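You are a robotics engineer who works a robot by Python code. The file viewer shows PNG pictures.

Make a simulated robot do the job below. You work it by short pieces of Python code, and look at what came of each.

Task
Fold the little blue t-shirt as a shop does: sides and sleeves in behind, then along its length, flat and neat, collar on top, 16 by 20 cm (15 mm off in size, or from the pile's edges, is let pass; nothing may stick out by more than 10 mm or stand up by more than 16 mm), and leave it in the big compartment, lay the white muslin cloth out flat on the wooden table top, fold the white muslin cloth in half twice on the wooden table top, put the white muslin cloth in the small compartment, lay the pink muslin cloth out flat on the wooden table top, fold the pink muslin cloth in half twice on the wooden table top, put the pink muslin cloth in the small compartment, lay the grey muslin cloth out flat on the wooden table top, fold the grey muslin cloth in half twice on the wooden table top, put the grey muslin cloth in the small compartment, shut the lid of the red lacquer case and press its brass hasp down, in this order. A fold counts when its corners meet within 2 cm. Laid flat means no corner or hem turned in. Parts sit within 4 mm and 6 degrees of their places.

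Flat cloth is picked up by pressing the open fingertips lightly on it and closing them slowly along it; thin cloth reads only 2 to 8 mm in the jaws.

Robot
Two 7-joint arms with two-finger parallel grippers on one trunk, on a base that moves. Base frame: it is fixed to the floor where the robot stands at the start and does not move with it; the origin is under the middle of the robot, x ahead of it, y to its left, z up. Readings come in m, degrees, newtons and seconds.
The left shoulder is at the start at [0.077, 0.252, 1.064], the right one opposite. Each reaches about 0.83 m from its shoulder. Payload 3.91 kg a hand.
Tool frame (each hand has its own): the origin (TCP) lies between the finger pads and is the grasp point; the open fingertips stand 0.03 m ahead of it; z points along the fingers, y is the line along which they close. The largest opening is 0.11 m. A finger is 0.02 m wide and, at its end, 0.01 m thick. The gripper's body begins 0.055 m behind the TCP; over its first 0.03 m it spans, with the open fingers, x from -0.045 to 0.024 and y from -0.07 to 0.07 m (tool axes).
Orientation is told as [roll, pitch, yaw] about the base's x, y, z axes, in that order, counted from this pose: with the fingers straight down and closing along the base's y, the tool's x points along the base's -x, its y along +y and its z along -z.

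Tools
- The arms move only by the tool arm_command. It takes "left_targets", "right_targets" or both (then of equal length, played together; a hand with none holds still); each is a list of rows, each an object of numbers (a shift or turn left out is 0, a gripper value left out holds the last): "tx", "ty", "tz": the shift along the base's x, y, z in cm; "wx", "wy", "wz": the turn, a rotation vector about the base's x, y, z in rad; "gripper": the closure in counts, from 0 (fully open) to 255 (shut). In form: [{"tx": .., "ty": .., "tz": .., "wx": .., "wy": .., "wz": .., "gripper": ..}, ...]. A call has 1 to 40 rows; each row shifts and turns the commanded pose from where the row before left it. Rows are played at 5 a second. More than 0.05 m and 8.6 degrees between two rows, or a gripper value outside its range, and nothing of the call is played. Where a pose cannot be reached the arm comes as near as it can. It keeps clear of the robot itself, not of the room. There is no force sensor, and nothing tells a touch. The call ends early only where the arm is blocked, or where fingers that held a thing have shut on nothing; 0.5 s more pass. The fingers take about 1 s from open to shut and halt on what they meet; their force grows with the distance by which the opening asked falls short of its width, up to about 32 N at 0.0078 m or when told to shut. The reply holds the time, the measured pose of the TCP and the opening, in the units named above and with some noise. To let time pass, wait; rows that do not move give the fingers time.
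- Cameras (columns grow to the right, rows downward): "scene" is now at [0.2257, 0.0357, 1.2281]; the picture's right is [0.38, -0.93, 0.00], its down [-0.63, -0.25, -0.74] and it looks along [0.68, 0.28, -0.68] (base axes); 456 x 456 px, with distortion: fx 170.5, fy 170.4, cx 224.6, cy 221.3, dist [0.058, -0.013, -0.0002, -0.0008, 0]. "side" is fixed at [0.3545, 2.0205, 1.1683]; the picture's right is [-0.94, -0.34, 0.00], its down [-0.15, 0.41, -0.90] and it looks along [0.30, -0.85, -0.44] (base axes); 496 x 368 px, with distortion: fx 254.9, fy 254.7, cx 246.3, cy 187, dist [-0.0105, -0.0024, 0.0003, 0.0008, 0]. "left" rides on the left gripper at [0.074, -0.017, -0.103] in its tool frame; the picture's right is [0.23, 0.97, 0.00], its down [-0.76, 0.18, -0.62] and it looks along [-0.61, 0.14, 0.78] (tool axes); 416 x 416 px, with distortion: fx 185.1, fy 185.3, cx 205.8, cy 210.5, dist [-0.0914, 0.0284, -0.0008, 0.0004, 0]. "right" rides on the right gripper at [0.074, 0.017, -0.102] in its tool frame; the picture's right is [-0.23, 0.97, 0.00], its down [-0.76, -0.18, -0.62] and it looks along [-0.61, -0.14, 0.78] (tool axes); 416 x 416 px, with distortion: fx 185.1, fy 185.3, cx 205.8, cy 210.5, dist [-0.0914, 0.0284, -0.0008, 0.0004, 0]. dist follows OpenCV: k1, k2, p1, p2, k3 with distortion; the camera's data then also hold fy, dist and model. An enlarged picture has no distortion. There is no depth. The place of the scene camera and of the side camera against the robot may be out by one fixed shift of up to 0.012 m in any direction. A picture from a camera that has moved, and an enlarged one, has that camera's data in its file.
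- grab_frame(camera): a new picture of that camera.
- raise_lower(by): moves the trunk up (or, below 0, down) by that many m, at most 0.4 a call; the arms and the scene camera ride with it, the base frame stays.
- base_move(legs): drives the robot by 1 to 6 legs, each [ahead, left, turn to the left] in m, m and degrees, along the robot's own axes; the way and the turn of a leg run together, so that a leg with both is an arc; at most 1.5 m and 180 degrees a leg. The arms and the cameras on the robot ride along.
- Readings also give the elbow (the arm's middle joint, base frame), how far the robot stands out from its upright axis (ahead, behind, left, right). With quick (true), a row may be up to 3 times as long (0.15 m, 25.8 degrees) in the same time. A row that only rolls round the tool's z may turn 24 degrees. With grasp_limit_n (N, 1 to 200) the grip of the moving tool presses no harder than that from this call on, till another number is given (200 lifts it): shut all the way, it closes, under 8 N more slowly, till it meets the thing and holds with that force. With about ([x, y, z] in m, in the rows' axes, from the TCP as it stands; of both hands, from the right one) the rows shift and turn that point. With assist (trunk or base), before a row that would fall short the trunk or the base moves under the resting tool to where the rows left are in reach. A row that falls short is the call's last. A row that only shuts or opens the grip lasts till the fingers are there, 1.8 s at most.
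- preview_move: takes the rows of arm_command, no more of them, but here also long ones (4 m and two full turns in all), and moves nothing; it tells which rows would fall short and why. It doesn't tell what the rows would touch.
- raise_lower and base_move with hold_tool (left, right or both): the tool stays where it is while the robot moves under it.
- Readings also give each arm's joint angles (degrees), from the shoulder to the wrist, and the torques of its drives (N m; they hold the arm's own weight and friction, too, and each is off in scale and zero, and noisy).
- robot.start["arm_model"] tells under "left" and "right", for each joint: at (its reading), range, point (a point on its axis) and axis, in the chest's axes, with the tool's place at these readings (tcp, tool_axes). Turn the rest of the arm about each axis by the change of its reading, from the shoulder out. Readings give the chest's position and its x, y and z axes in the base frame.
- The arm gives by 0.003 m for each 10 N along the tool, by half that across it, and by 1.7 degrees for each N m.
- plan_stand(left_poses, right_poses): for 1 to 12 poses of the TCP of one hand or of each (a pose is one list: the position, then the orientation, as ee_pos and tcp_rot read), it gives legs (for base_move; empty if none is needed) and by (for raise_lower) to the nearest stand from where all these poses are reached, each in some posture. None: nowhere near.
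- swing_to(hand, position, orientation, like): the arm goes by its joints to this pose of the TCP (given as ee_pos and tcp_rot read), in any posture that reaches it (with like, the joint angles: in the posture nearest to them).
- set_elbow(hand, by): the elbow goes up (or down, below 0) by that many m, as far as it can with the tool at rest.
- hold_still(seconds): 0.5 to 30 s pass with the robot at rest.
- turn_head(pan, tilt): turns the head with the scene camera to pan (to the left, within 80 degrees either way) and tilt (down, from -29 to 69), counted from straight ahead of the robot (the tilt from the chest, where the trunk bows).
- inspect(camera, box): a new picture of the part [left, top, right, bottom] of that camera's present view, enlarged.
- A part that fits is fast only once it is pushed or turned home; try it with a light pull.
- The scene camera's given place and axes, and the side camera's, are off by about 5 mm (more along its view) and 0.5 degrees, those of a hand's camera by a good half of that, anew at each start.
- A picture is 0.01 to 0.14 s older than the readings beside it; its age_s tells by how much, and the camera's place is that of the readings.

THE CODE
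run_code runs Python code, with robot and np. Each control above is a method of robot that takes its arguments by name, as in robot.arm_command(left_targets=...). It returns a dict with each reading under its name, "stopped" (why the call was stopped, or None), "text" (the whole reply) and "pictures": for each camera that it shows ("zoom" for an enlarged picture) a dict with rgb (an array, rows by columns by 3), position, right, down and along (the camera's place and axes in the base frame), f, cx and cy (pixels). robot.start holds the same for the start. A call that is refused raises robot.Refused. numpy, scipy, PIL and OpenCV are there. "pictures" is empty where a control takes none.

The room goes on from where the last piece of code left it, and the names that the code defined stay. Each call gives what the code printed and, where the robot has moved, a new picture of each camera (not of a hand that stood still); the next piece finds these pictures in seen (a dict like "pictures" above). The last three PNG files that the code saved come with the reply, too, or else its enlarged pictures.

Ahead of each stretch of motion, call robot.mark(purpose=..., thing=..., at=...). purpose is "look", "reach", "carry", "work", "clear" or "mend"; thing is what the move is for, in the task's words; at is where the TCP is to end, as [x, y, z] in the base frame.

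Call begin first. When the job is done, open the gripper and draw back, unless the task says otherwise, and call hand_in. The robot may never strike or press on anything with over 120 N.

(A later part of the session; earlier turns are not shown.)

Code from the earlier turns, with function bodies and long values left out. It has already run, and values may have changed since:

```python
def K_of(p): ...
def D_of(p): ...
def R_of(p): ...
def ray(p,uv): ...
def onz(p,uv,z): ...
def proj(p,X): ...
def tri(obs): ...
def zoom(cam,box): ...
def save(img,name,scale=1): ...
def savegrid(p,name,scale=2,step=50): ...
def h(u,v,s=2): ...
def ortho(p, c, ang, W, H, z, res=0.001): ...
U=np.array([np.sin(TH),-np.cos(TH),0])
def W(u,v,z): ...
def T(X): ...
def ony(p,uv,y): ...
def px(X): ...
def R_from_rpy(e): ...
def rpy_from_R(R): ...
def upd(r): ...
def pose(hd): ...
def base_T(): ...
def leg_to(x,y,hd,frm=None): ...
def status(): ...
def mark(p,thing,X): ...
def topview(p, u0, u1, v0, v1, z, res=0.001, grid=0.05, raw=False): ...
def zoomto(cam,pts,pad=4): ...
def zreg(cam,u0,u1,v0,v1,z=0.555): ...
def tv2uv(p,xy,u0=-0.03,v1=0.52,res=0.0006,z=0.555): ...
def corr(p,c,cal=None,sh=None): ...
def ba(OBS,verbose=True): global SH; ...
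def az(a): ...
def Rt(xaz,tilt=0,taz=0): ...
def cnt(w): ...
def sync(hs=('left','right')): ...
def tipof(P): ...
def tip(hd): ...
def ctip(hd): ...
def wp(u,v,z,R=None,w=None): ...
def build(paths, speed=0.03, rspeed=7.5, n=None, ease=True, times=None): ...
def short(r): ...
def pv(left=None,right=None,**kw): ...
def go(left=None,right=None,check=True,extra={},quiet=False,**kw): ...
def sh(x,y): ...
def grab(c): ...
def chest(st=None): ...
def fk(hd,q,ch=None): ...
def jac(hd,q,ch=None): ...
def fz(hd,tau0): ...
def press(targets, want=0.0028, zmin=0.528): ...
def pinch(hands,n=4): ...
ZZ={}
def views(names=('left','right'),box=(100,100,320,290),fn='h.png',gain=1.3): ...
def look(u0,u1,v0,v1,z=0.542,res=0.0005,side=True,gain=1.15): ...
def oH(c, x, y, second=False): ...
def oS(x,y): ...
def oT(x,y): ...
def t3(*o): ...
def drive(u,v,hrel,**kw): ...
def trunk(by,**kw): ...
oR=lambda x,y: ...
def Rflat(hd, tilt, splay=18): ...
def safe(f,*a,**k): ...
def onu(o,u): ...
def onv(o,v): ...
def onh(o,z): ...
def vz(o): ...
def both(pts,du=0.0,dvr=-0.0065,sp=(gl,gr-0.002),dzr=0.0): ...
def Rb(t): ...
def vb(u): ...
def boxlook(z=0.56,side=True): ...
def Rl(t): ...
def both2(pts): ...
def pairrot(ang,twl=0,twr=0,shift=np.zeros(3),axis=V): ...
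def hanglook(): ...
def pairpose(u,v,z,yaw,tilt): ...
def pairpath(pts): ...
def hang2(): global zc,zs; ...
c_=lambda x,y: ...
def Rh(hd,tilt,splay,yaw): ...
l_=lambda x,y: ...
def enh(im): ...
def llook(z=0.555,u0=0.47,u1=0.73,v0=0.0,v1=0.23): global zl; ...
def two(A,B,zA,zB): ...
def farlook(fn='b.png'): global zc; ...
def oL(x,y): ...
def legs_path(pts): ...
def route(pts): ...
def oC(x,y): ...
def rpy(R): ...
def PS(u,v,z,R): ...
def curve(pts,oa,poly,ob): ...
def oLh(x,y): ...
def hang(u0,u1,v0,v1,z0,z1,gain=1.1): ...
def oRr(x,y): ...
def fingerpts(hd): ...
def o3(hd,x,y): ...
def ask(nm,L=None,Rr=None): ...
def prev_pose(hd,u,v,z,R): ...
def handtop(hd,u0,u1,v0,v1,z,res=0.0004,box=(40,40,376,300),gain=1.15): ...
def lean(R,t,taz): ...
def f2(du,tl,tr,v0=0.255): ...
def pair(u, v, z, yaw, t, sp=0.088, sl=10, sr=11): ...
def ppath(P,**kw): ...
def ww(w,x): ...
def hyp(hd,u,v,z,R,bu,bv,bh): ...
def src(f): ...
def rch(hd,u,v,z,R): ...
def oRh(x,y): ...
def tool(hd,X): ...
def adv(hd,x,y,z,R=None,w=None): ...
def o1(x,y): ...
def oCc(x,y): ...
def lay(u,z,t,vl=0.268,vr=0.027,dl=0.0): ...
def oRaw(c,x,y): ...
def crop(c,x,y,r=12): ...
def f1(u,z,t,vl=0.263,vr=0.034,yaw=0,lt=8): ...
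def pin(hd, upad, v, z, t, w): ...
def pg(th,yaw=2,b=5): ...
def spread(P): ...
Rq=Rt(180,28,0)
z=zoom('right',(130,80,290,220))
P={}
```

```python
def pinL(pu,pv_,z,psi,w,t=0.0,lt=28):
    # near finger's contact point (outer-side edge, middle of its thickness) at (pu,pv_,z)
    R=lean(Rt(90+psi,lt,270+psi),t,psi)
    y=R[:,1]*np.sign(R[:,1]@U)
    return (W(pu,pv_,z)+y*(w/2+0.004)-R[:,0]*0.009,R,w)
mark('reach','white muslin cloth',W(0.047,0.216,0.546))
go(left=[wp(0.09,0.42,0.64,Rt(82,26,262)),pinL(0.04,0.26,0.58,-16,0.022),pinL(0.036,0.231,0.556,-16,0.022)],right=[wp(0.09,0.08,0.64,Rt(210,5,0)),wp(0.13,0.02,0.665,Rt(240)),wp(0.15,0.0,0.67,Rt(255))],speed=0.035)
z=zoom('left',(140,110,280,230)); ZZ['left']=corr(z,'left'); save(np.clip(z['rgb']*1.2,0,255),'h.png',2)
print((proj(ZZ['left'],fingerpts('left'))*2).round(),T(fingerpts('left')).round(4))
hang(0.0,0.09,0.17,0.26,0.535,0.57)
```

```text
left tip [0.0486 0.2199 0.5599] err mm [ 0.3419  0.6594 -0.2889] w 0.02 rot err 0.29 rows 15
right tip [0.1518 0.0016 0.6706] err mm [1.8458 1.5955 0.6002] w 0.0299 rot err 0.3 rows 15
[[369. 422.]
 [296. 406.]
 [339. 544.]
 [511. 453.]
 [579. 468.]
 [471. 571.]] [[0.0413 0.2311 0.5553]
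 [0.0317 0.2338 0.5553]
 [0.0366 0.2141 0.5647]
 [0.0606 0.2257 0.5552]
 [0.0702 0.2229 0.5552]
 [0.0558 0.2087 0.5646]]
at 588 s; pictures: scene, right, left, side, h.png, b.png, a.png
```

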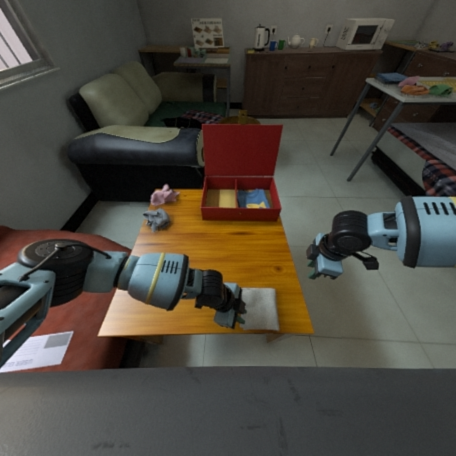

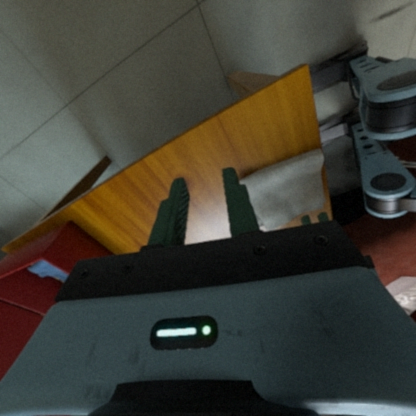

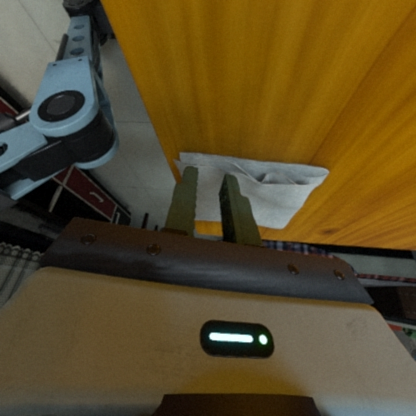

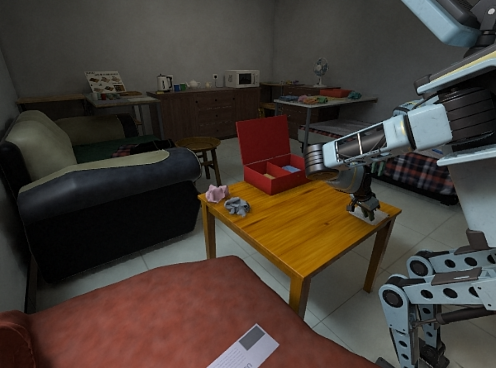

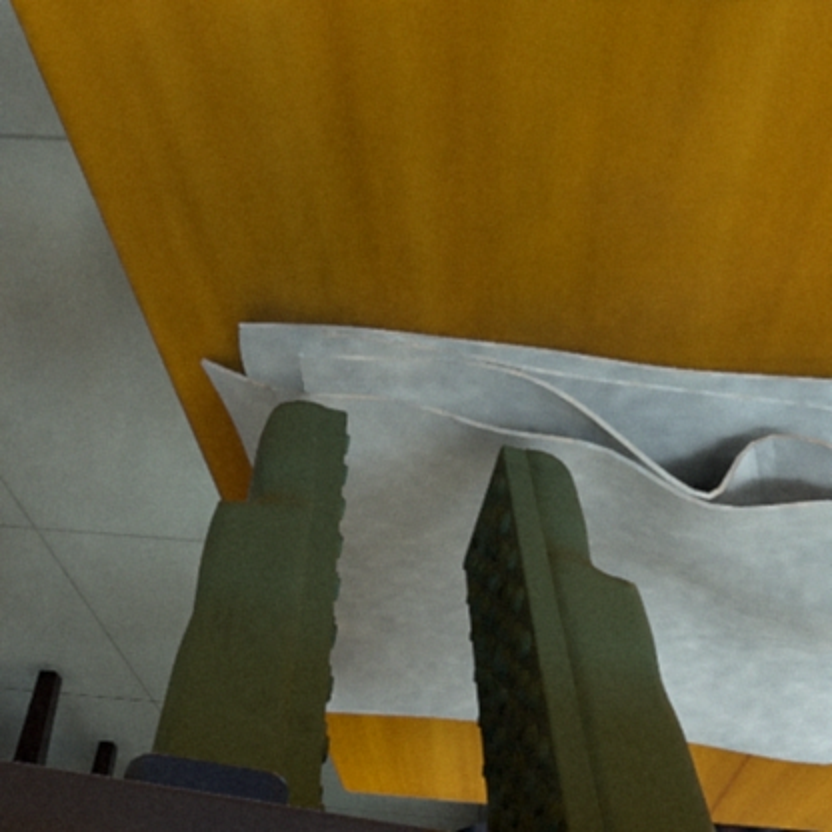

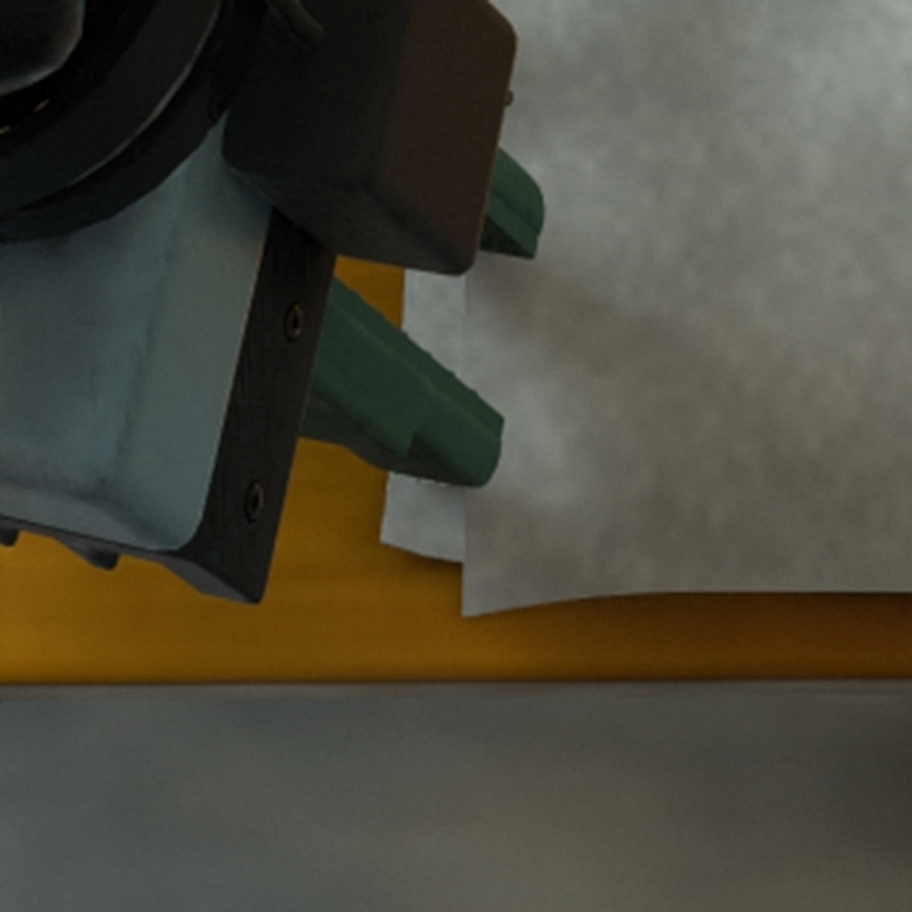

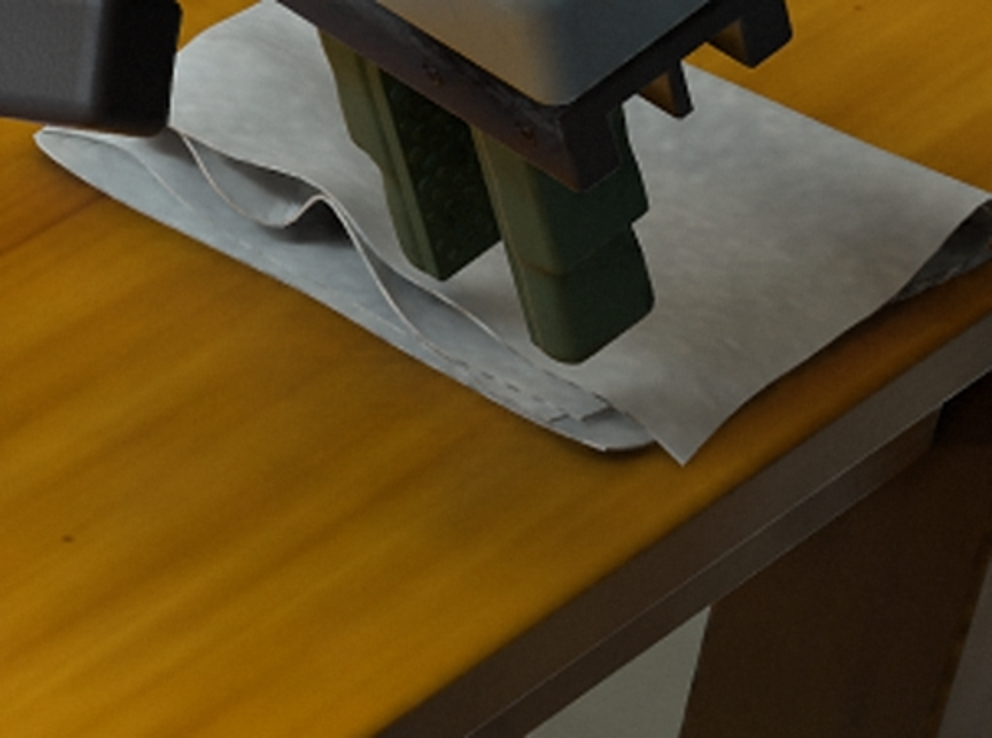

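```python
print('far finger inner upper',t3(oC(535,257),oLh(465,567)))
print('far finger inner lower',t3(oS(441,281),oLh(503,447)))
print('L4',t3(oC(463,616),oLh(203,358)),t3(oS(683,464),oLh(203,358)))
print('L1',t3(oC(381,541),oLh(239,323)),t3(oS(604,450),oLh(239,323)))
print('L3',t3(oS(582,420),oLh(301,354)))
curve([(345,396),(420,408),(480,425),(560,438),(620,455)],oLh,[(463,560),(464,400),(464,280),(466,150)],oC)
curve([(380,360),(460,362)],oLh,[(582,420),(500,378),(440,350)],oS)
```

```text
far finger inner upper (array([0.0546, 0.2075, 0.5633]), array([0.2, 0.2]))
far finger inner lower (array([0.0593, 0.2225, 0.5522]), array([0.2, 0.2]))
L4 (array([0.0121, 0.2191, 0.5359]), array([0.4, 0.4])) (array([0.0117, 0.2192, 0.5363]), array([0.4, 0.4]))
L1 (array([0.021 , 0.2309, 0.5392]), array([0.6, 0.6])) (array([0.0206, 0.2313, 0.5397]), array([0.3, 0.3]))
L3 (array([0.0284, 0.2243, 0.5389]), array([0.4, 0.4]))
(345, 396) [464. 439.] [0.0345 0.2176 0.5405] [0. 0.]
(420, 408) [464. 351.] [0.0461 0.2169 0.5416] [0.1 0.1]
(480, 425) [464. 278.] [0.0555 0.2164 0.5439] [0. 0.]
(560, 438) [465. 189.] [0.0675 0.2155 0.5448] [0. 0.]
(620, 455) [466. 150.] [0.0746 0.215  0.5465] [1.9 1.9]
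(380, 360) [505. 380.] [0.0412 0.2289 0.5428] [0. 0.]
(460, 362) [443. 351.] [0.0526 0.23   0.5435] [0. 0.]
at 588 s; pictures: none, as the robot has not moved
```

```python
mark('work','white muslin cloth',W(0.052,0.212,0.546))
pu,pv_=0.0373,0.2243
go(left=[pinL(pu,pv_,0.548,-22,0.020,1),pinL(pu,pv_,0.5392,-22,0.020,1)],speed=0.008)
z=zoom('left',(140,110,280,230)); im0=np.clip(z['rgb']*1.2,0,255)
go(left=[pinL(pu,pv_,0.5392,-14,0.035,1)],n=4,ease=False)
z=zoom('left',(140,110,280,230)); im1=np.clip(z['rgb']*1.2,0,255)
go(left=[pinL(pu,pv_,0.5398,-14,0.035,6)],n=6,ease=False)
z=zoom('left',(140,110,280,230)); im2=np.clip(z['rgb']*1.2,0,255)
save(np.hstack([im0,im1,im2]),'c.png')
hang(0.0,0.09,0.17,0.26,0.535,0.57)
```

```text
left tip [0.0478 0.2123 0.5462] err mm [0.5587 0.6298 2.4988] w 0.02 rot err 0.25 rows 4
left tip [0.0559 0.2112 0.546 ] err mm [-0.2491 -0.2049  2.215 ] w 0.0343 rot err 0.35 rows 4
left tip [0.0555 0.2117 0.5473] err mm [-0.199   0.1379  1.0595] w 0.0346 rot err 0.32 rows 6
at 592 s; pictures: scene, left, side, c.png, b.png, a.png
```

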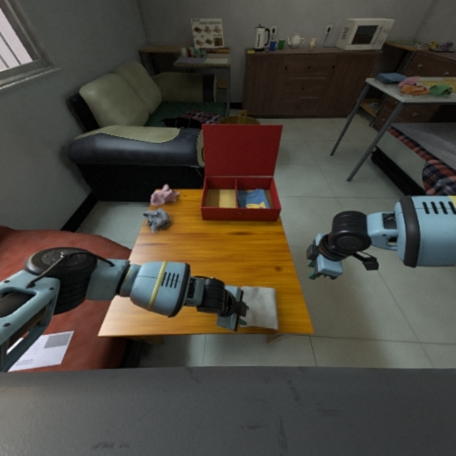

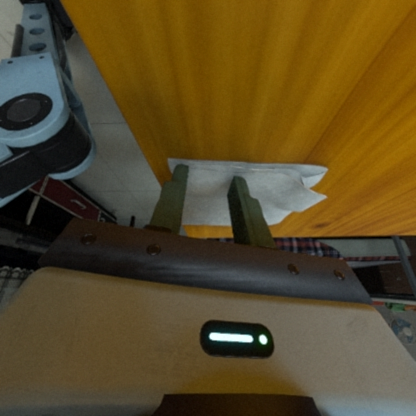

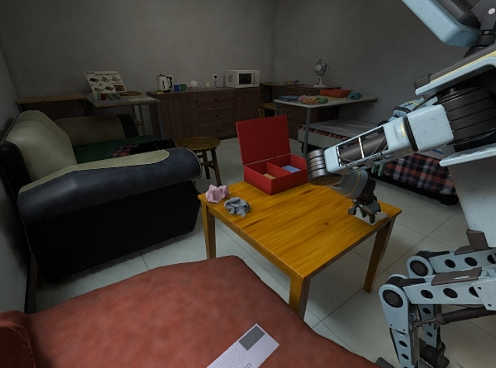

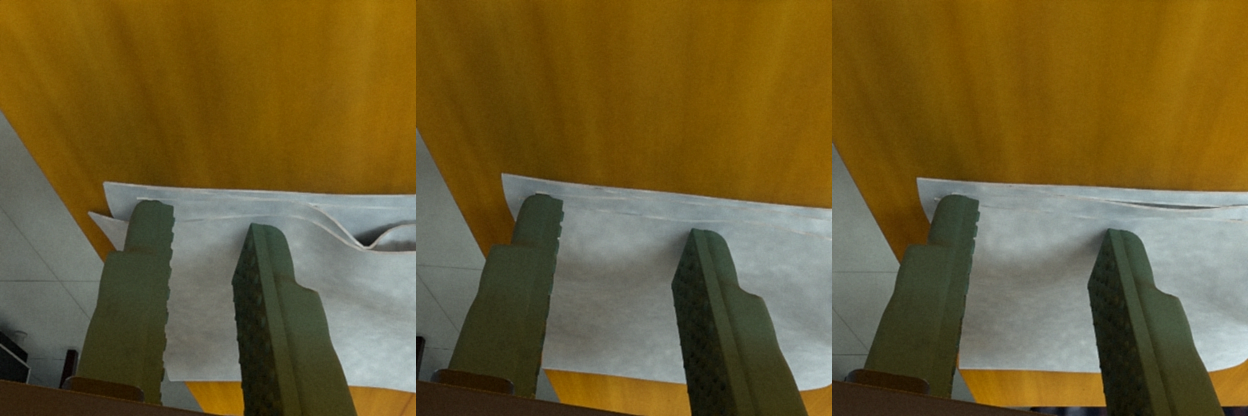

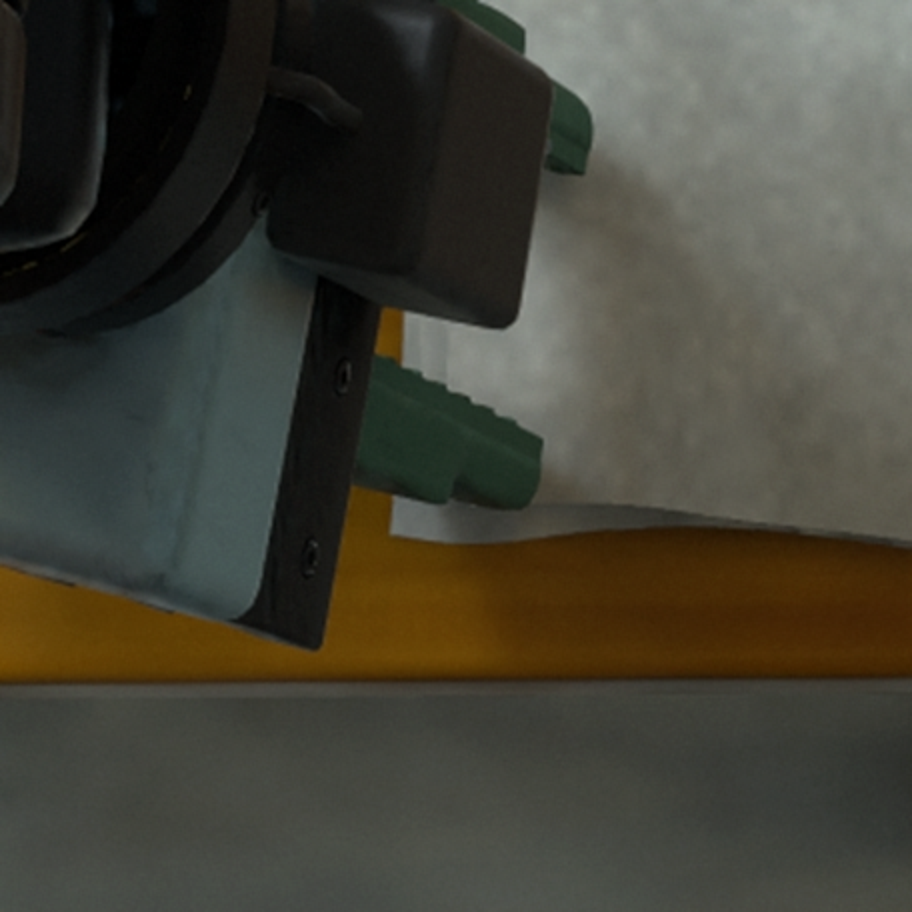

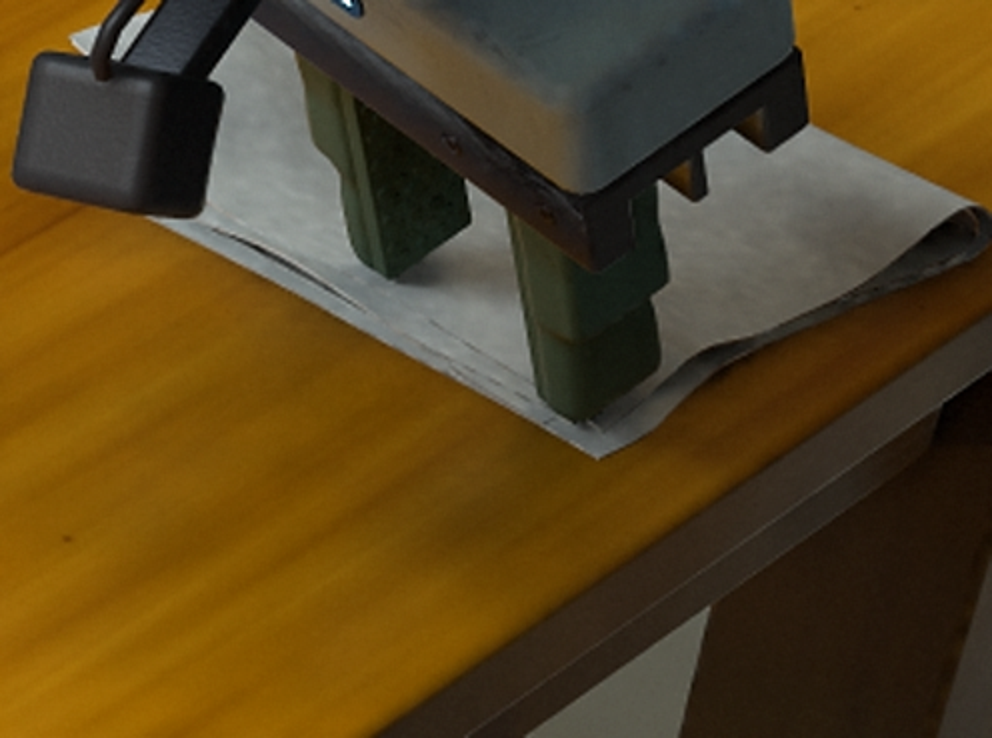

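```python
mark('clear','white muslin cloth',W(0.095,0.20,0.59))
go(left=[pinL(pu,pv_,0.556,-14,0.035,6),wp(0.09,0.215,0.59,Rt(88,14,268),0.045)],speed=0.018)
z=zoom('left',(90,90,290,240)); ZZ['left']=corr(z,'left'); save(np.clip(z['rgb']*1.2,0,255),'h.png',2)
hang(0.0,0.09,0.17,0.26,0.535,0.57)
for bh in (-90,-136):
    for v in (0.19,0.35,0.45,0.55,0.62):
        print(bh,v,[hyp('left',u,v,z,Rt(90+a,t,a),-0.292,0.27,bh)[:12] for u,z,t,a in [(0.0,0.54,57,0),(-0.05,0.56,57,0),(0.0,0.54,57,-25),(-0.05,0.56,57,-25)]])
```

```text
left tip [0.0902 0.2152 0.5909] err mm [0.2027 0.2401 0.9045] w 0.0442 rot err 0.41 rows 6
-90 0.19 ['ok', 'ok', 'ok', 'ok']
-90 0.35 ['ok', 'ok', 'ok', 'ok']
-90 0.45 ['ok', 'ok', 'ok', 'ok']
-90 0.55 ['ok', 'ok', 'ok', 'ok']
-90 0.62 ['ok', 'ok', 'ok', 'ok']
-136 0.19 ['ok', 'ok', 'ok', 'ok']
-136 0.35 ['ok', 'NO', 'ok', 'NO']
-136 0.45 ['ok', 'NO', 'ok', 'posture: lef']
-136 0.55 ['posture: lef', 'posture: lef', 'ok', 'posture: lef']
-136 0.62 ['posture: lef', 'posture: lef', 'ok', 'posture: lef']
at 594 s; pictures: scene, left, side, h.png, b.png, a.png
```

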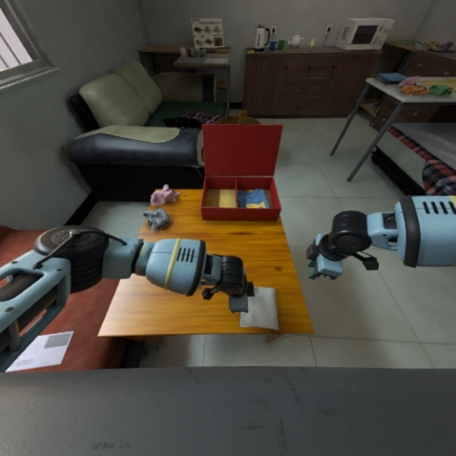

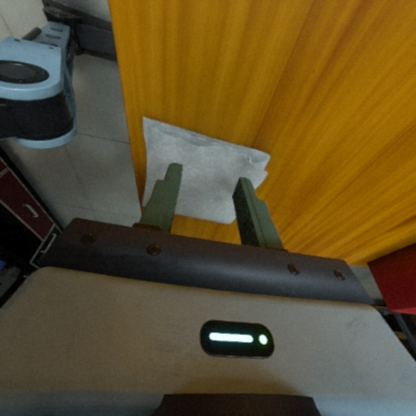

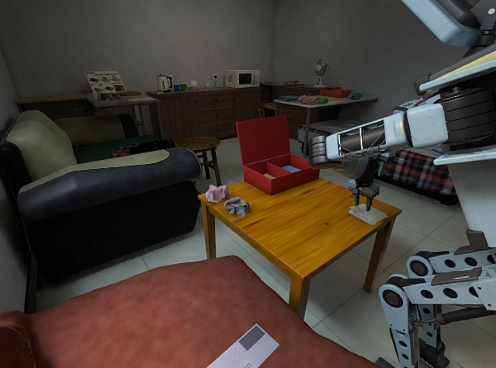

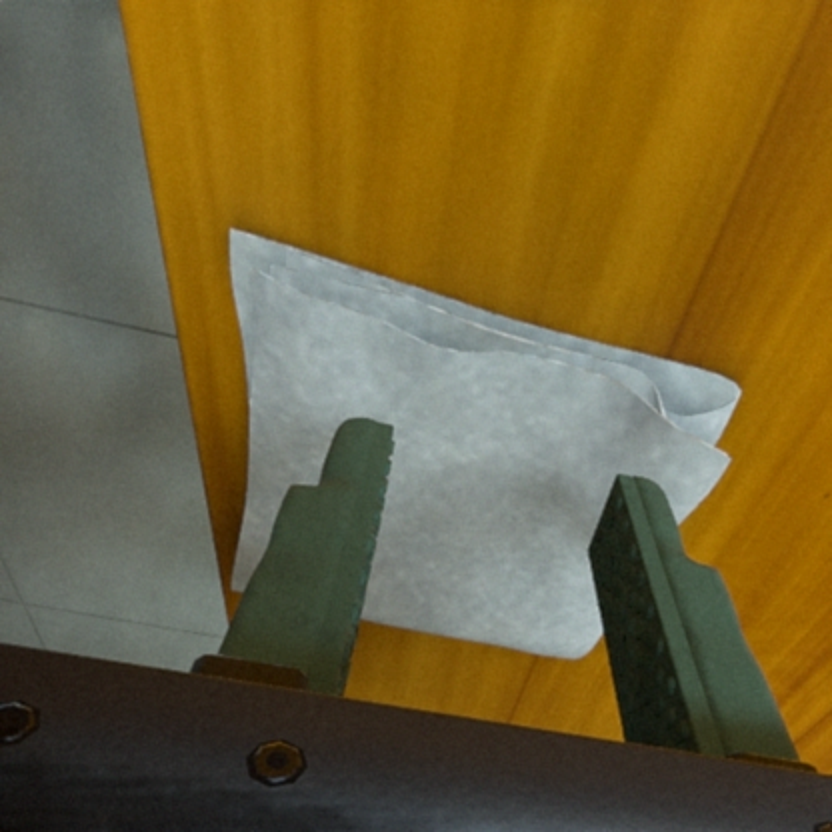

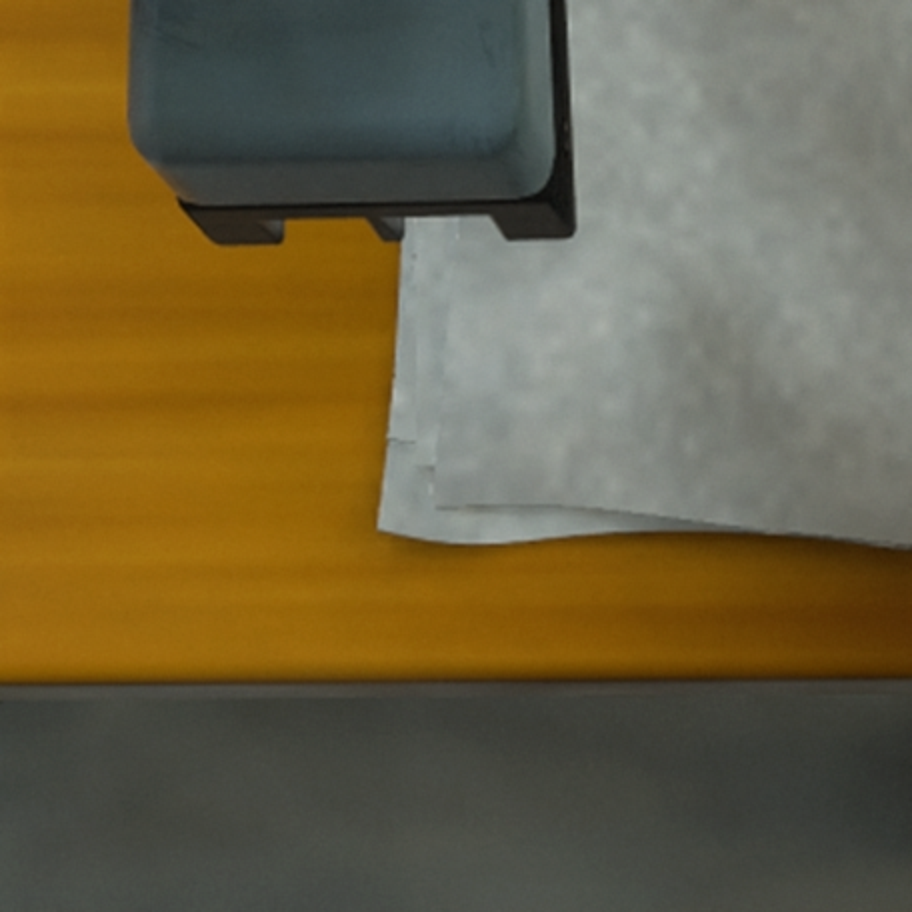

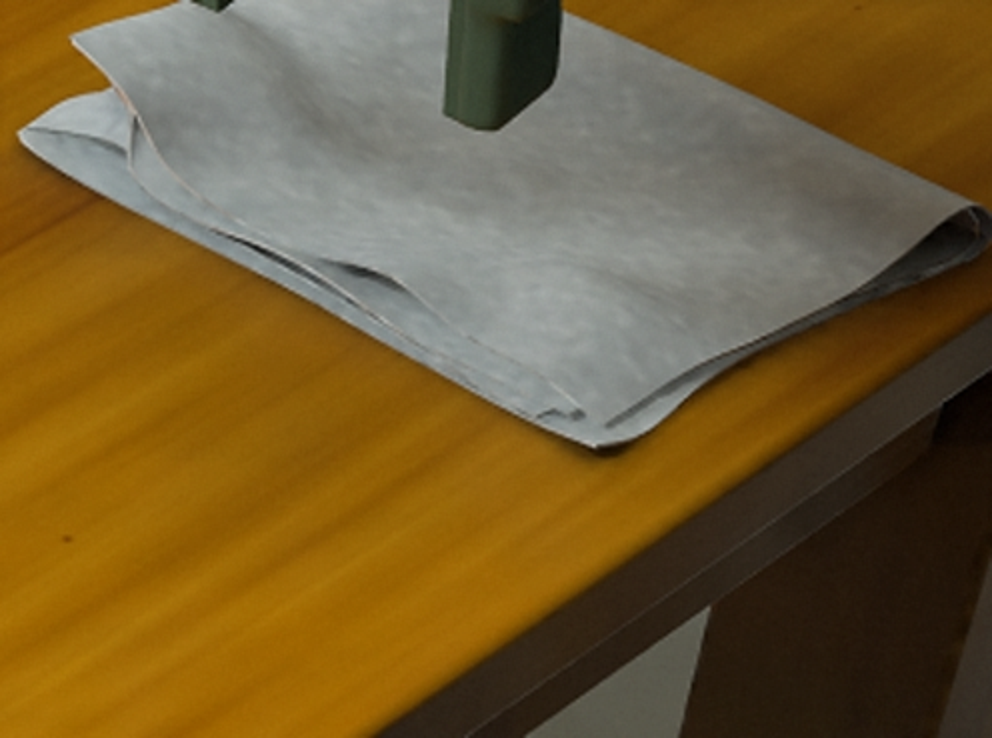

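```python
z=zoom('side',(370,220,496,340)); ZZ['side']=corr(z,'side'); save(np.clip(z['rgb']*1.5,0,255),'a.png',2)
z=zoom('left',(0,0,160,160)); ZZ['left']=corr(z,'left'); save(np.clip(z['rgb']*1.3,0,255),'h.png',2)
```

```text
at 594 s; pictures: a.png, h.png
```

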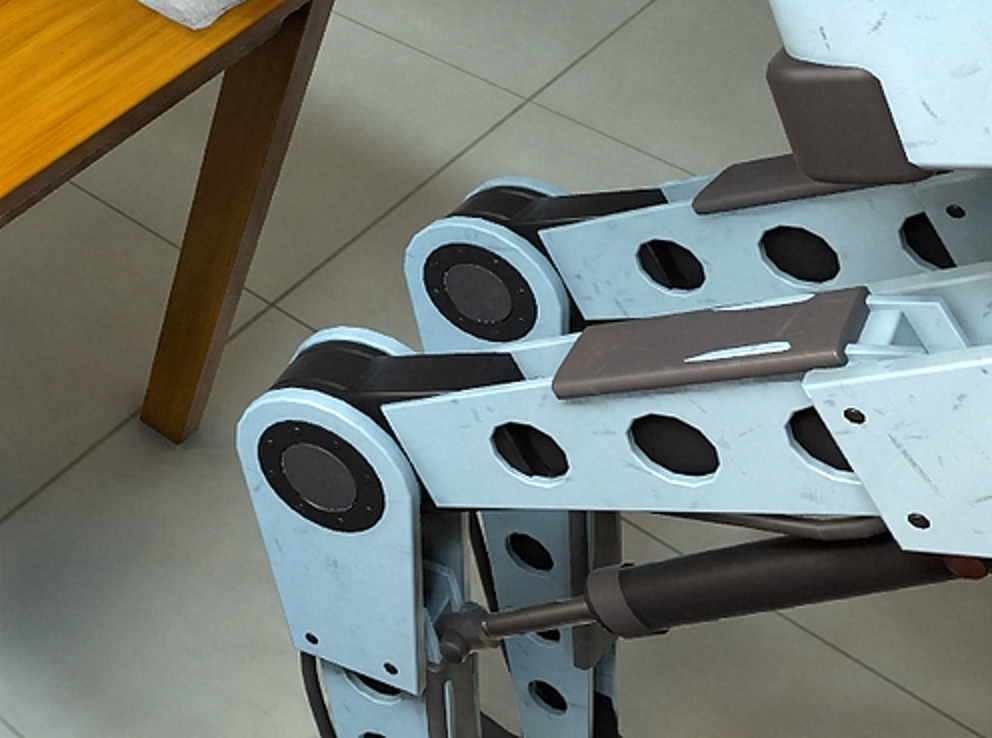

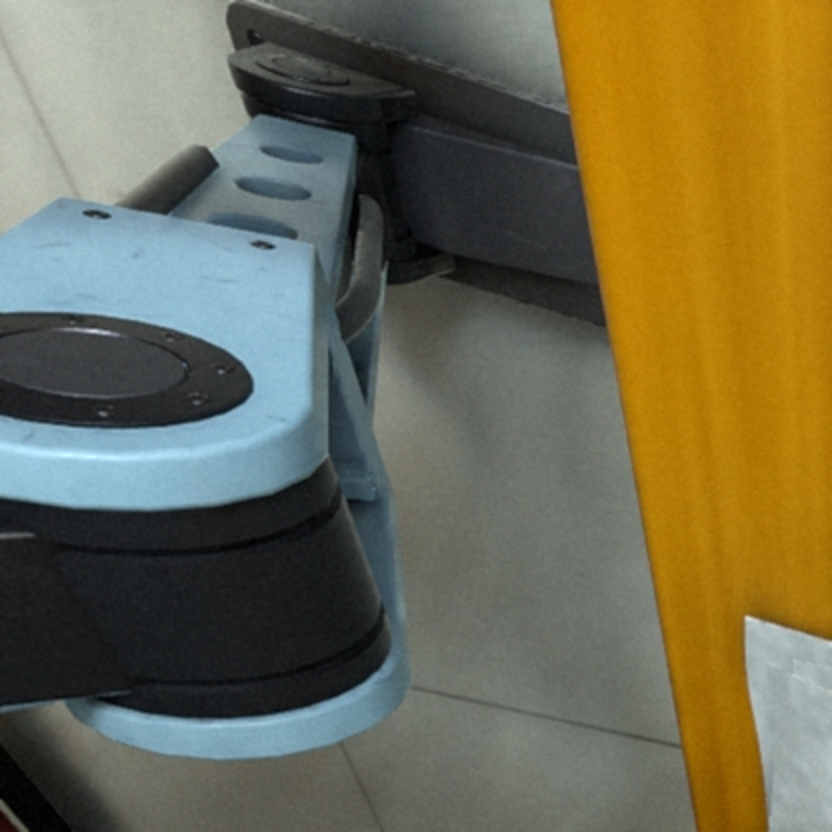

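```python
X,e=t3(oS(477,293),oLh(80,362)); print('right knee centre',X,e)
for nm,p in [('knee top',(475,218)),('thigh pad front',(697,205)),('thigh',(900,170)),('belly corner',(770,75)),('belly low',(810,180))]:
    print(nm,onv(oS(*p),X[1]).round(3),onv(oS(*p),0.42).round(3))
```

```text
right knee centre [-0.1789  0.2031  0.4317] [0.7 0.7]
knee top [-0.163  0.203  0.483] [-0.209  0.42   0.629]
thigh pad front [-0.26   0.203  0.56 ] [-0.285  0.42   0.69 ]
thigh [-0.329  0.203  0.631] [-0.339  0.42   0.745]
belly corner [-0.265  0.203  0.655] [-0.289  0.42   0.764]
belly low [-0.299  0.203  0.604] [-0.315  0.42   0.724]
at 594 s; pictures: none, as the robot has not moved
```

```python
mark('carry','white muslin cloth',W(0.046,0.172,0.543))
robot.hold_still(seconds=0.8)
RL0=Rt(90,3,270)
go(left=[wp(0.098,0.18,0.565,RL0,0.04),wp(0.098,0.172,0.5412,RL0)],speed=0.014)
go(left=[wp(0.045,0.172,0.5412,RL0)],speed=0.012)
Rg=lean(Rt(90,4,270),58,0)
path=[wp(0.043,0.175,0.57,lean(RL0,4,0)),wp(-0.02,0.19,0.59,lean(RL0,35,0),0.05),wp(-0.052,0.196,0.562,Rg),wp(-0.022,0.196,0.546,Rg)]
pv(left=path,speed=0.025)
views(('left',),box=(60,80,330,260),fn='h.png')
```

```text
left tip [0.0986 0.1725 0.5423] err mm [0.6434 0.5017 1.1358] w 0.0382 rot err 0.36 rows 7
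left tip [0.0455 0.172  0.5421] err mm [0.5466 0.0056 0.9359] w 0.0382 rot err 0.22 rows 6
preview 12 rows: every row is in reach
at 598 s; pictures: scene, left, side, h.png
```

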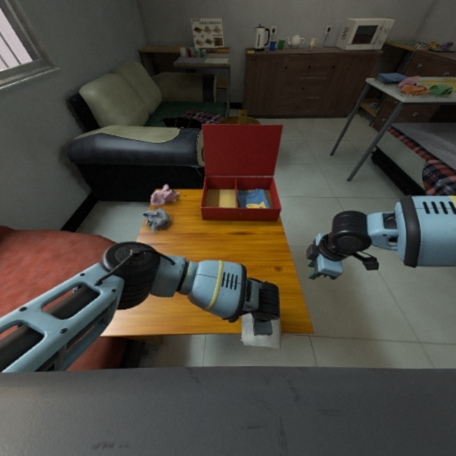

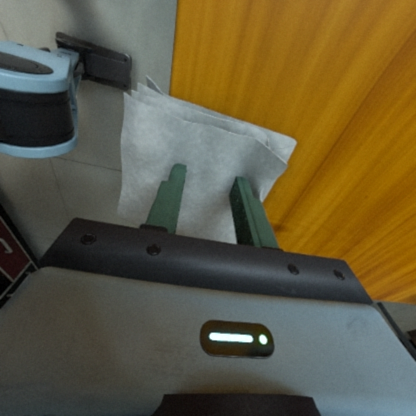

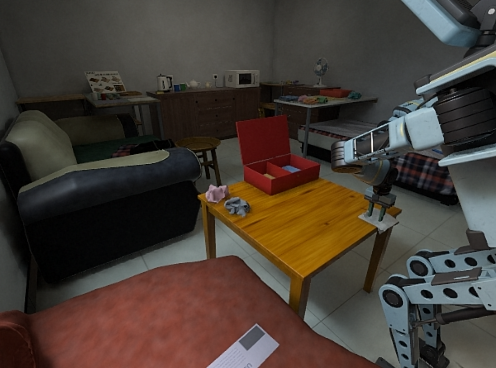

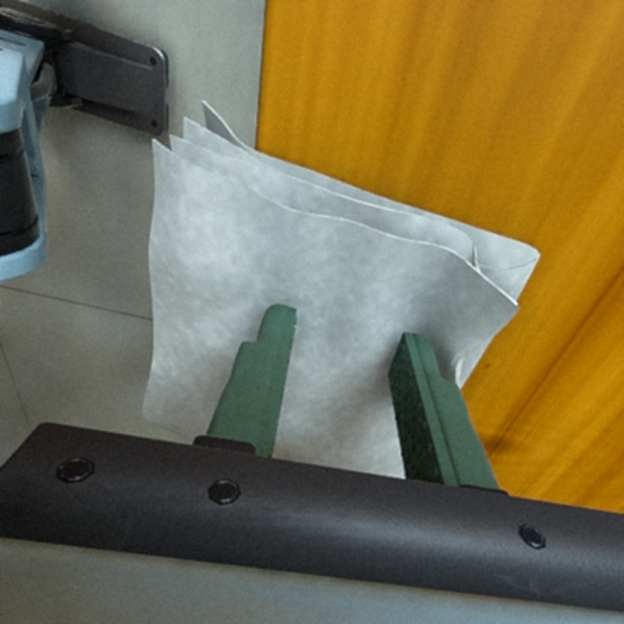

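```python
hang(-0.045,0.03,0.15,0.25,0.50,0.56,gain=1.3)
z=zoom('left',(110,60,190,130)); ZZ['left']=corr(z,'left'); save(np.clip(z['rgb']*1.2,0,255),'h.png',2)
```

```text
at 598 s; pictures: b.png, a.png, h.png
```

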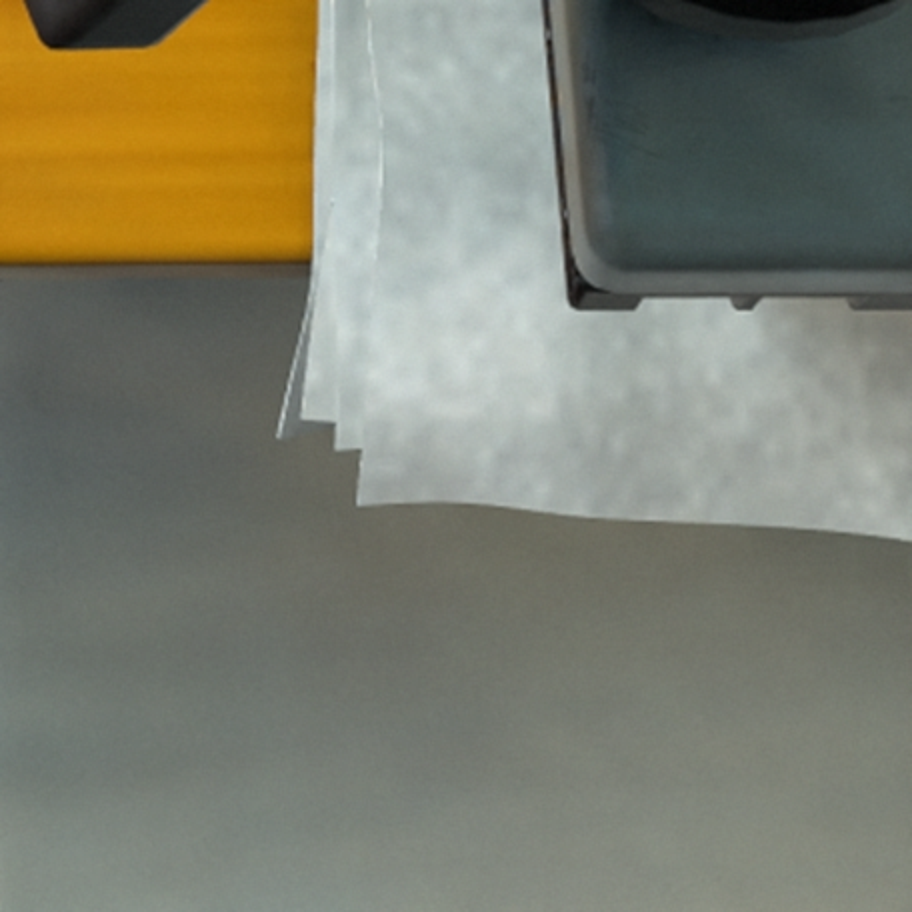

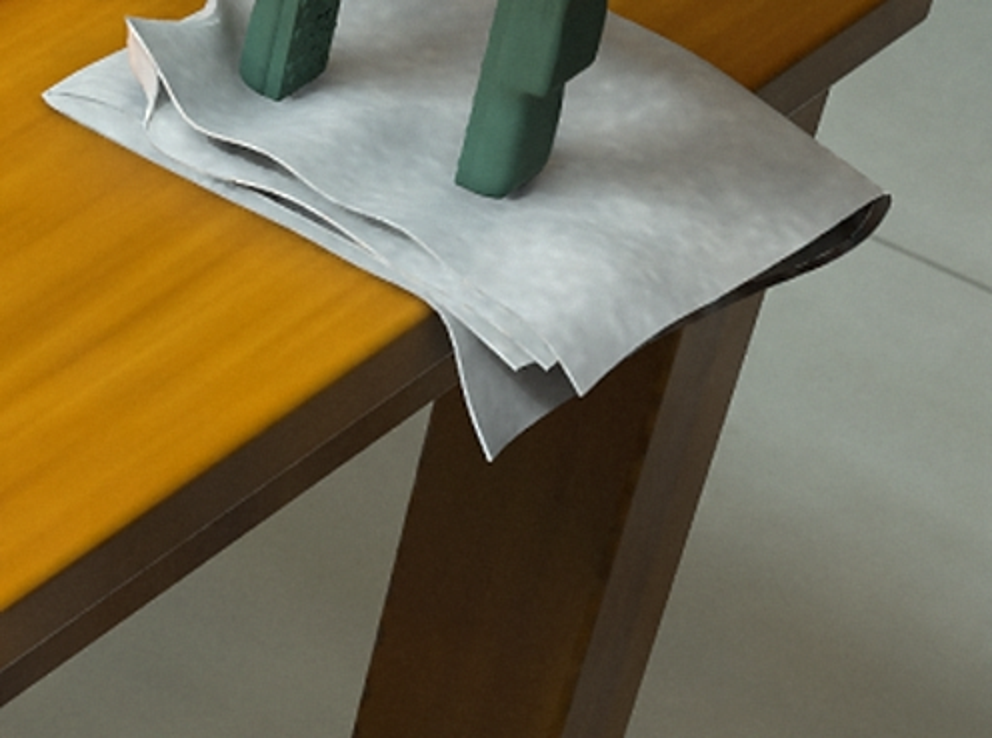

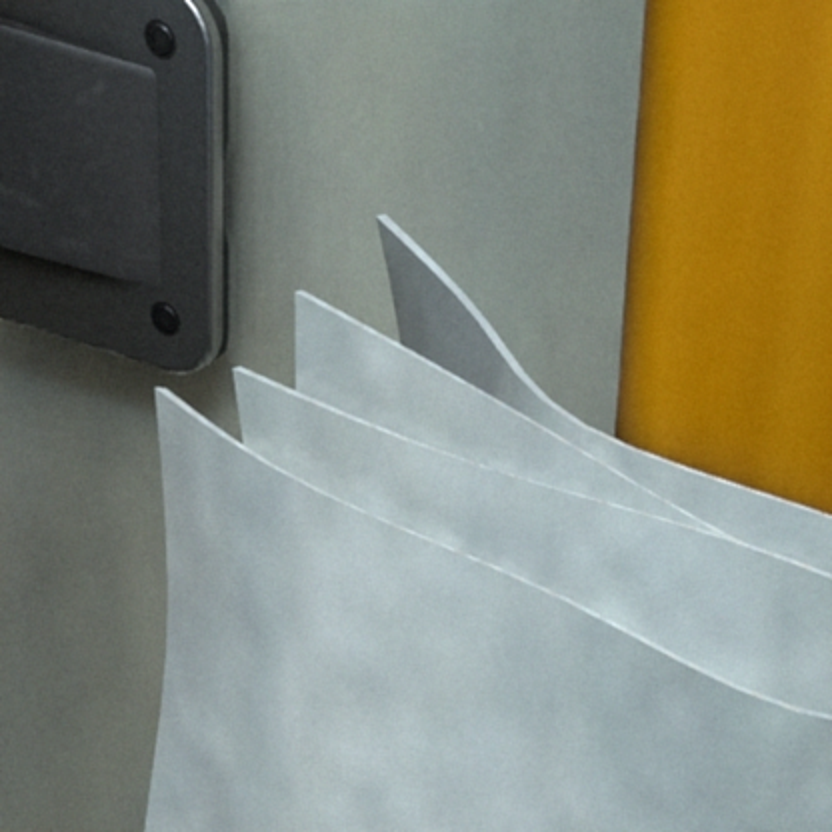

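```python
P={}
for nm,c_,s_,l_ in [('L1',(277,438),(490,461),(381,216)),('L2',(301,418),(515,370),(298,292)),('L3',(335,450),(547,370),(236,368)),('L4',(357,505),(582,396),(158,388))]:
    X,e=t3(oC(*c_),oS(*s_),oLh(*l_)); print(nm,X.round(4),e); P[nm]=X
for p in [(530,428),(570,402),(620,362)]:
    for v in (0.215,0.20,0.185): print(p,onv(oS(*p),v).round(4))
print(onh(oC(200,265),0.535))
```

```text
L1 [-0.0167  0.2308  0.5122] [1.1 0.4 0.9]
L2 [-0.016   0.2286  0.5335] [1.1 0.3 1. ]
L3 [-0.02    0.2237  0.5337] [1.1 0.3 0.9]
L4 [-0.0264  0.2205  0.5295] [1.1 0.3 0.9]
(530, 428) [-0.0169  0.215   0.5133]
(530, 428) [-0.0115  0.2     0.5036]
(530, 428) [-0.0061  0.185   0.4938]
(570, 402) [-0.0229  0.215   0.5233]
(570, 402) [-0.0176  0.2     0.5137]
(570, 402) [-0.0123  0.185   0.5041]
(620, 362) [-0.0299  0.215   0.5372]
(620, 362) [-0.0247  0.2     0.5278]
(620, 362) [-0.0194  0.185   0.5184]
[0.004  0.2422 0.535 ]
at 598 s; pictures: none, as the robot has not moved
```

```python
def low(u,z,t,w,v=0.200,dz=0.003):
    R=lean(Rt(90,3,270),t,0); a=np.radians(t)
    return wp(u+0.001+w/2*np.cos(a),v,z+dz+w/2*np.sin(a),R,w)
mark('reach','white muslin cloth',W(0.002,0.2,0.54))
path=[wp(0.043,0.175,0.568,lean(RL0,4,0)),wp(-0.02,0.19,0.592,lean(RL0,38,0),0.052),low(-0.062,0.54,64,0.052),low(-0.038,0.511,68,0.052),low(-0.007,0.505,68,0.052)]
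go(left=path,speed=0.022)
hang(-0.06,0.03,0.15,0.25,0.49,0.57,gain=1.3)
z=zoom('left',(130,100,290,230)); ZZ['left']=corr(z,'left'); save(np.clip(z['rgb']*1.3,0,255),'h.png',2)
```

```text
left tip [0.0041 0.2008 0.5319] err mm [ 0.3619  0.7553 -0.1944] w 0.0523 rot err 0.14 rows 14
at 601 s; pictures: scene, left, side, b.png, a.png, h.png
```

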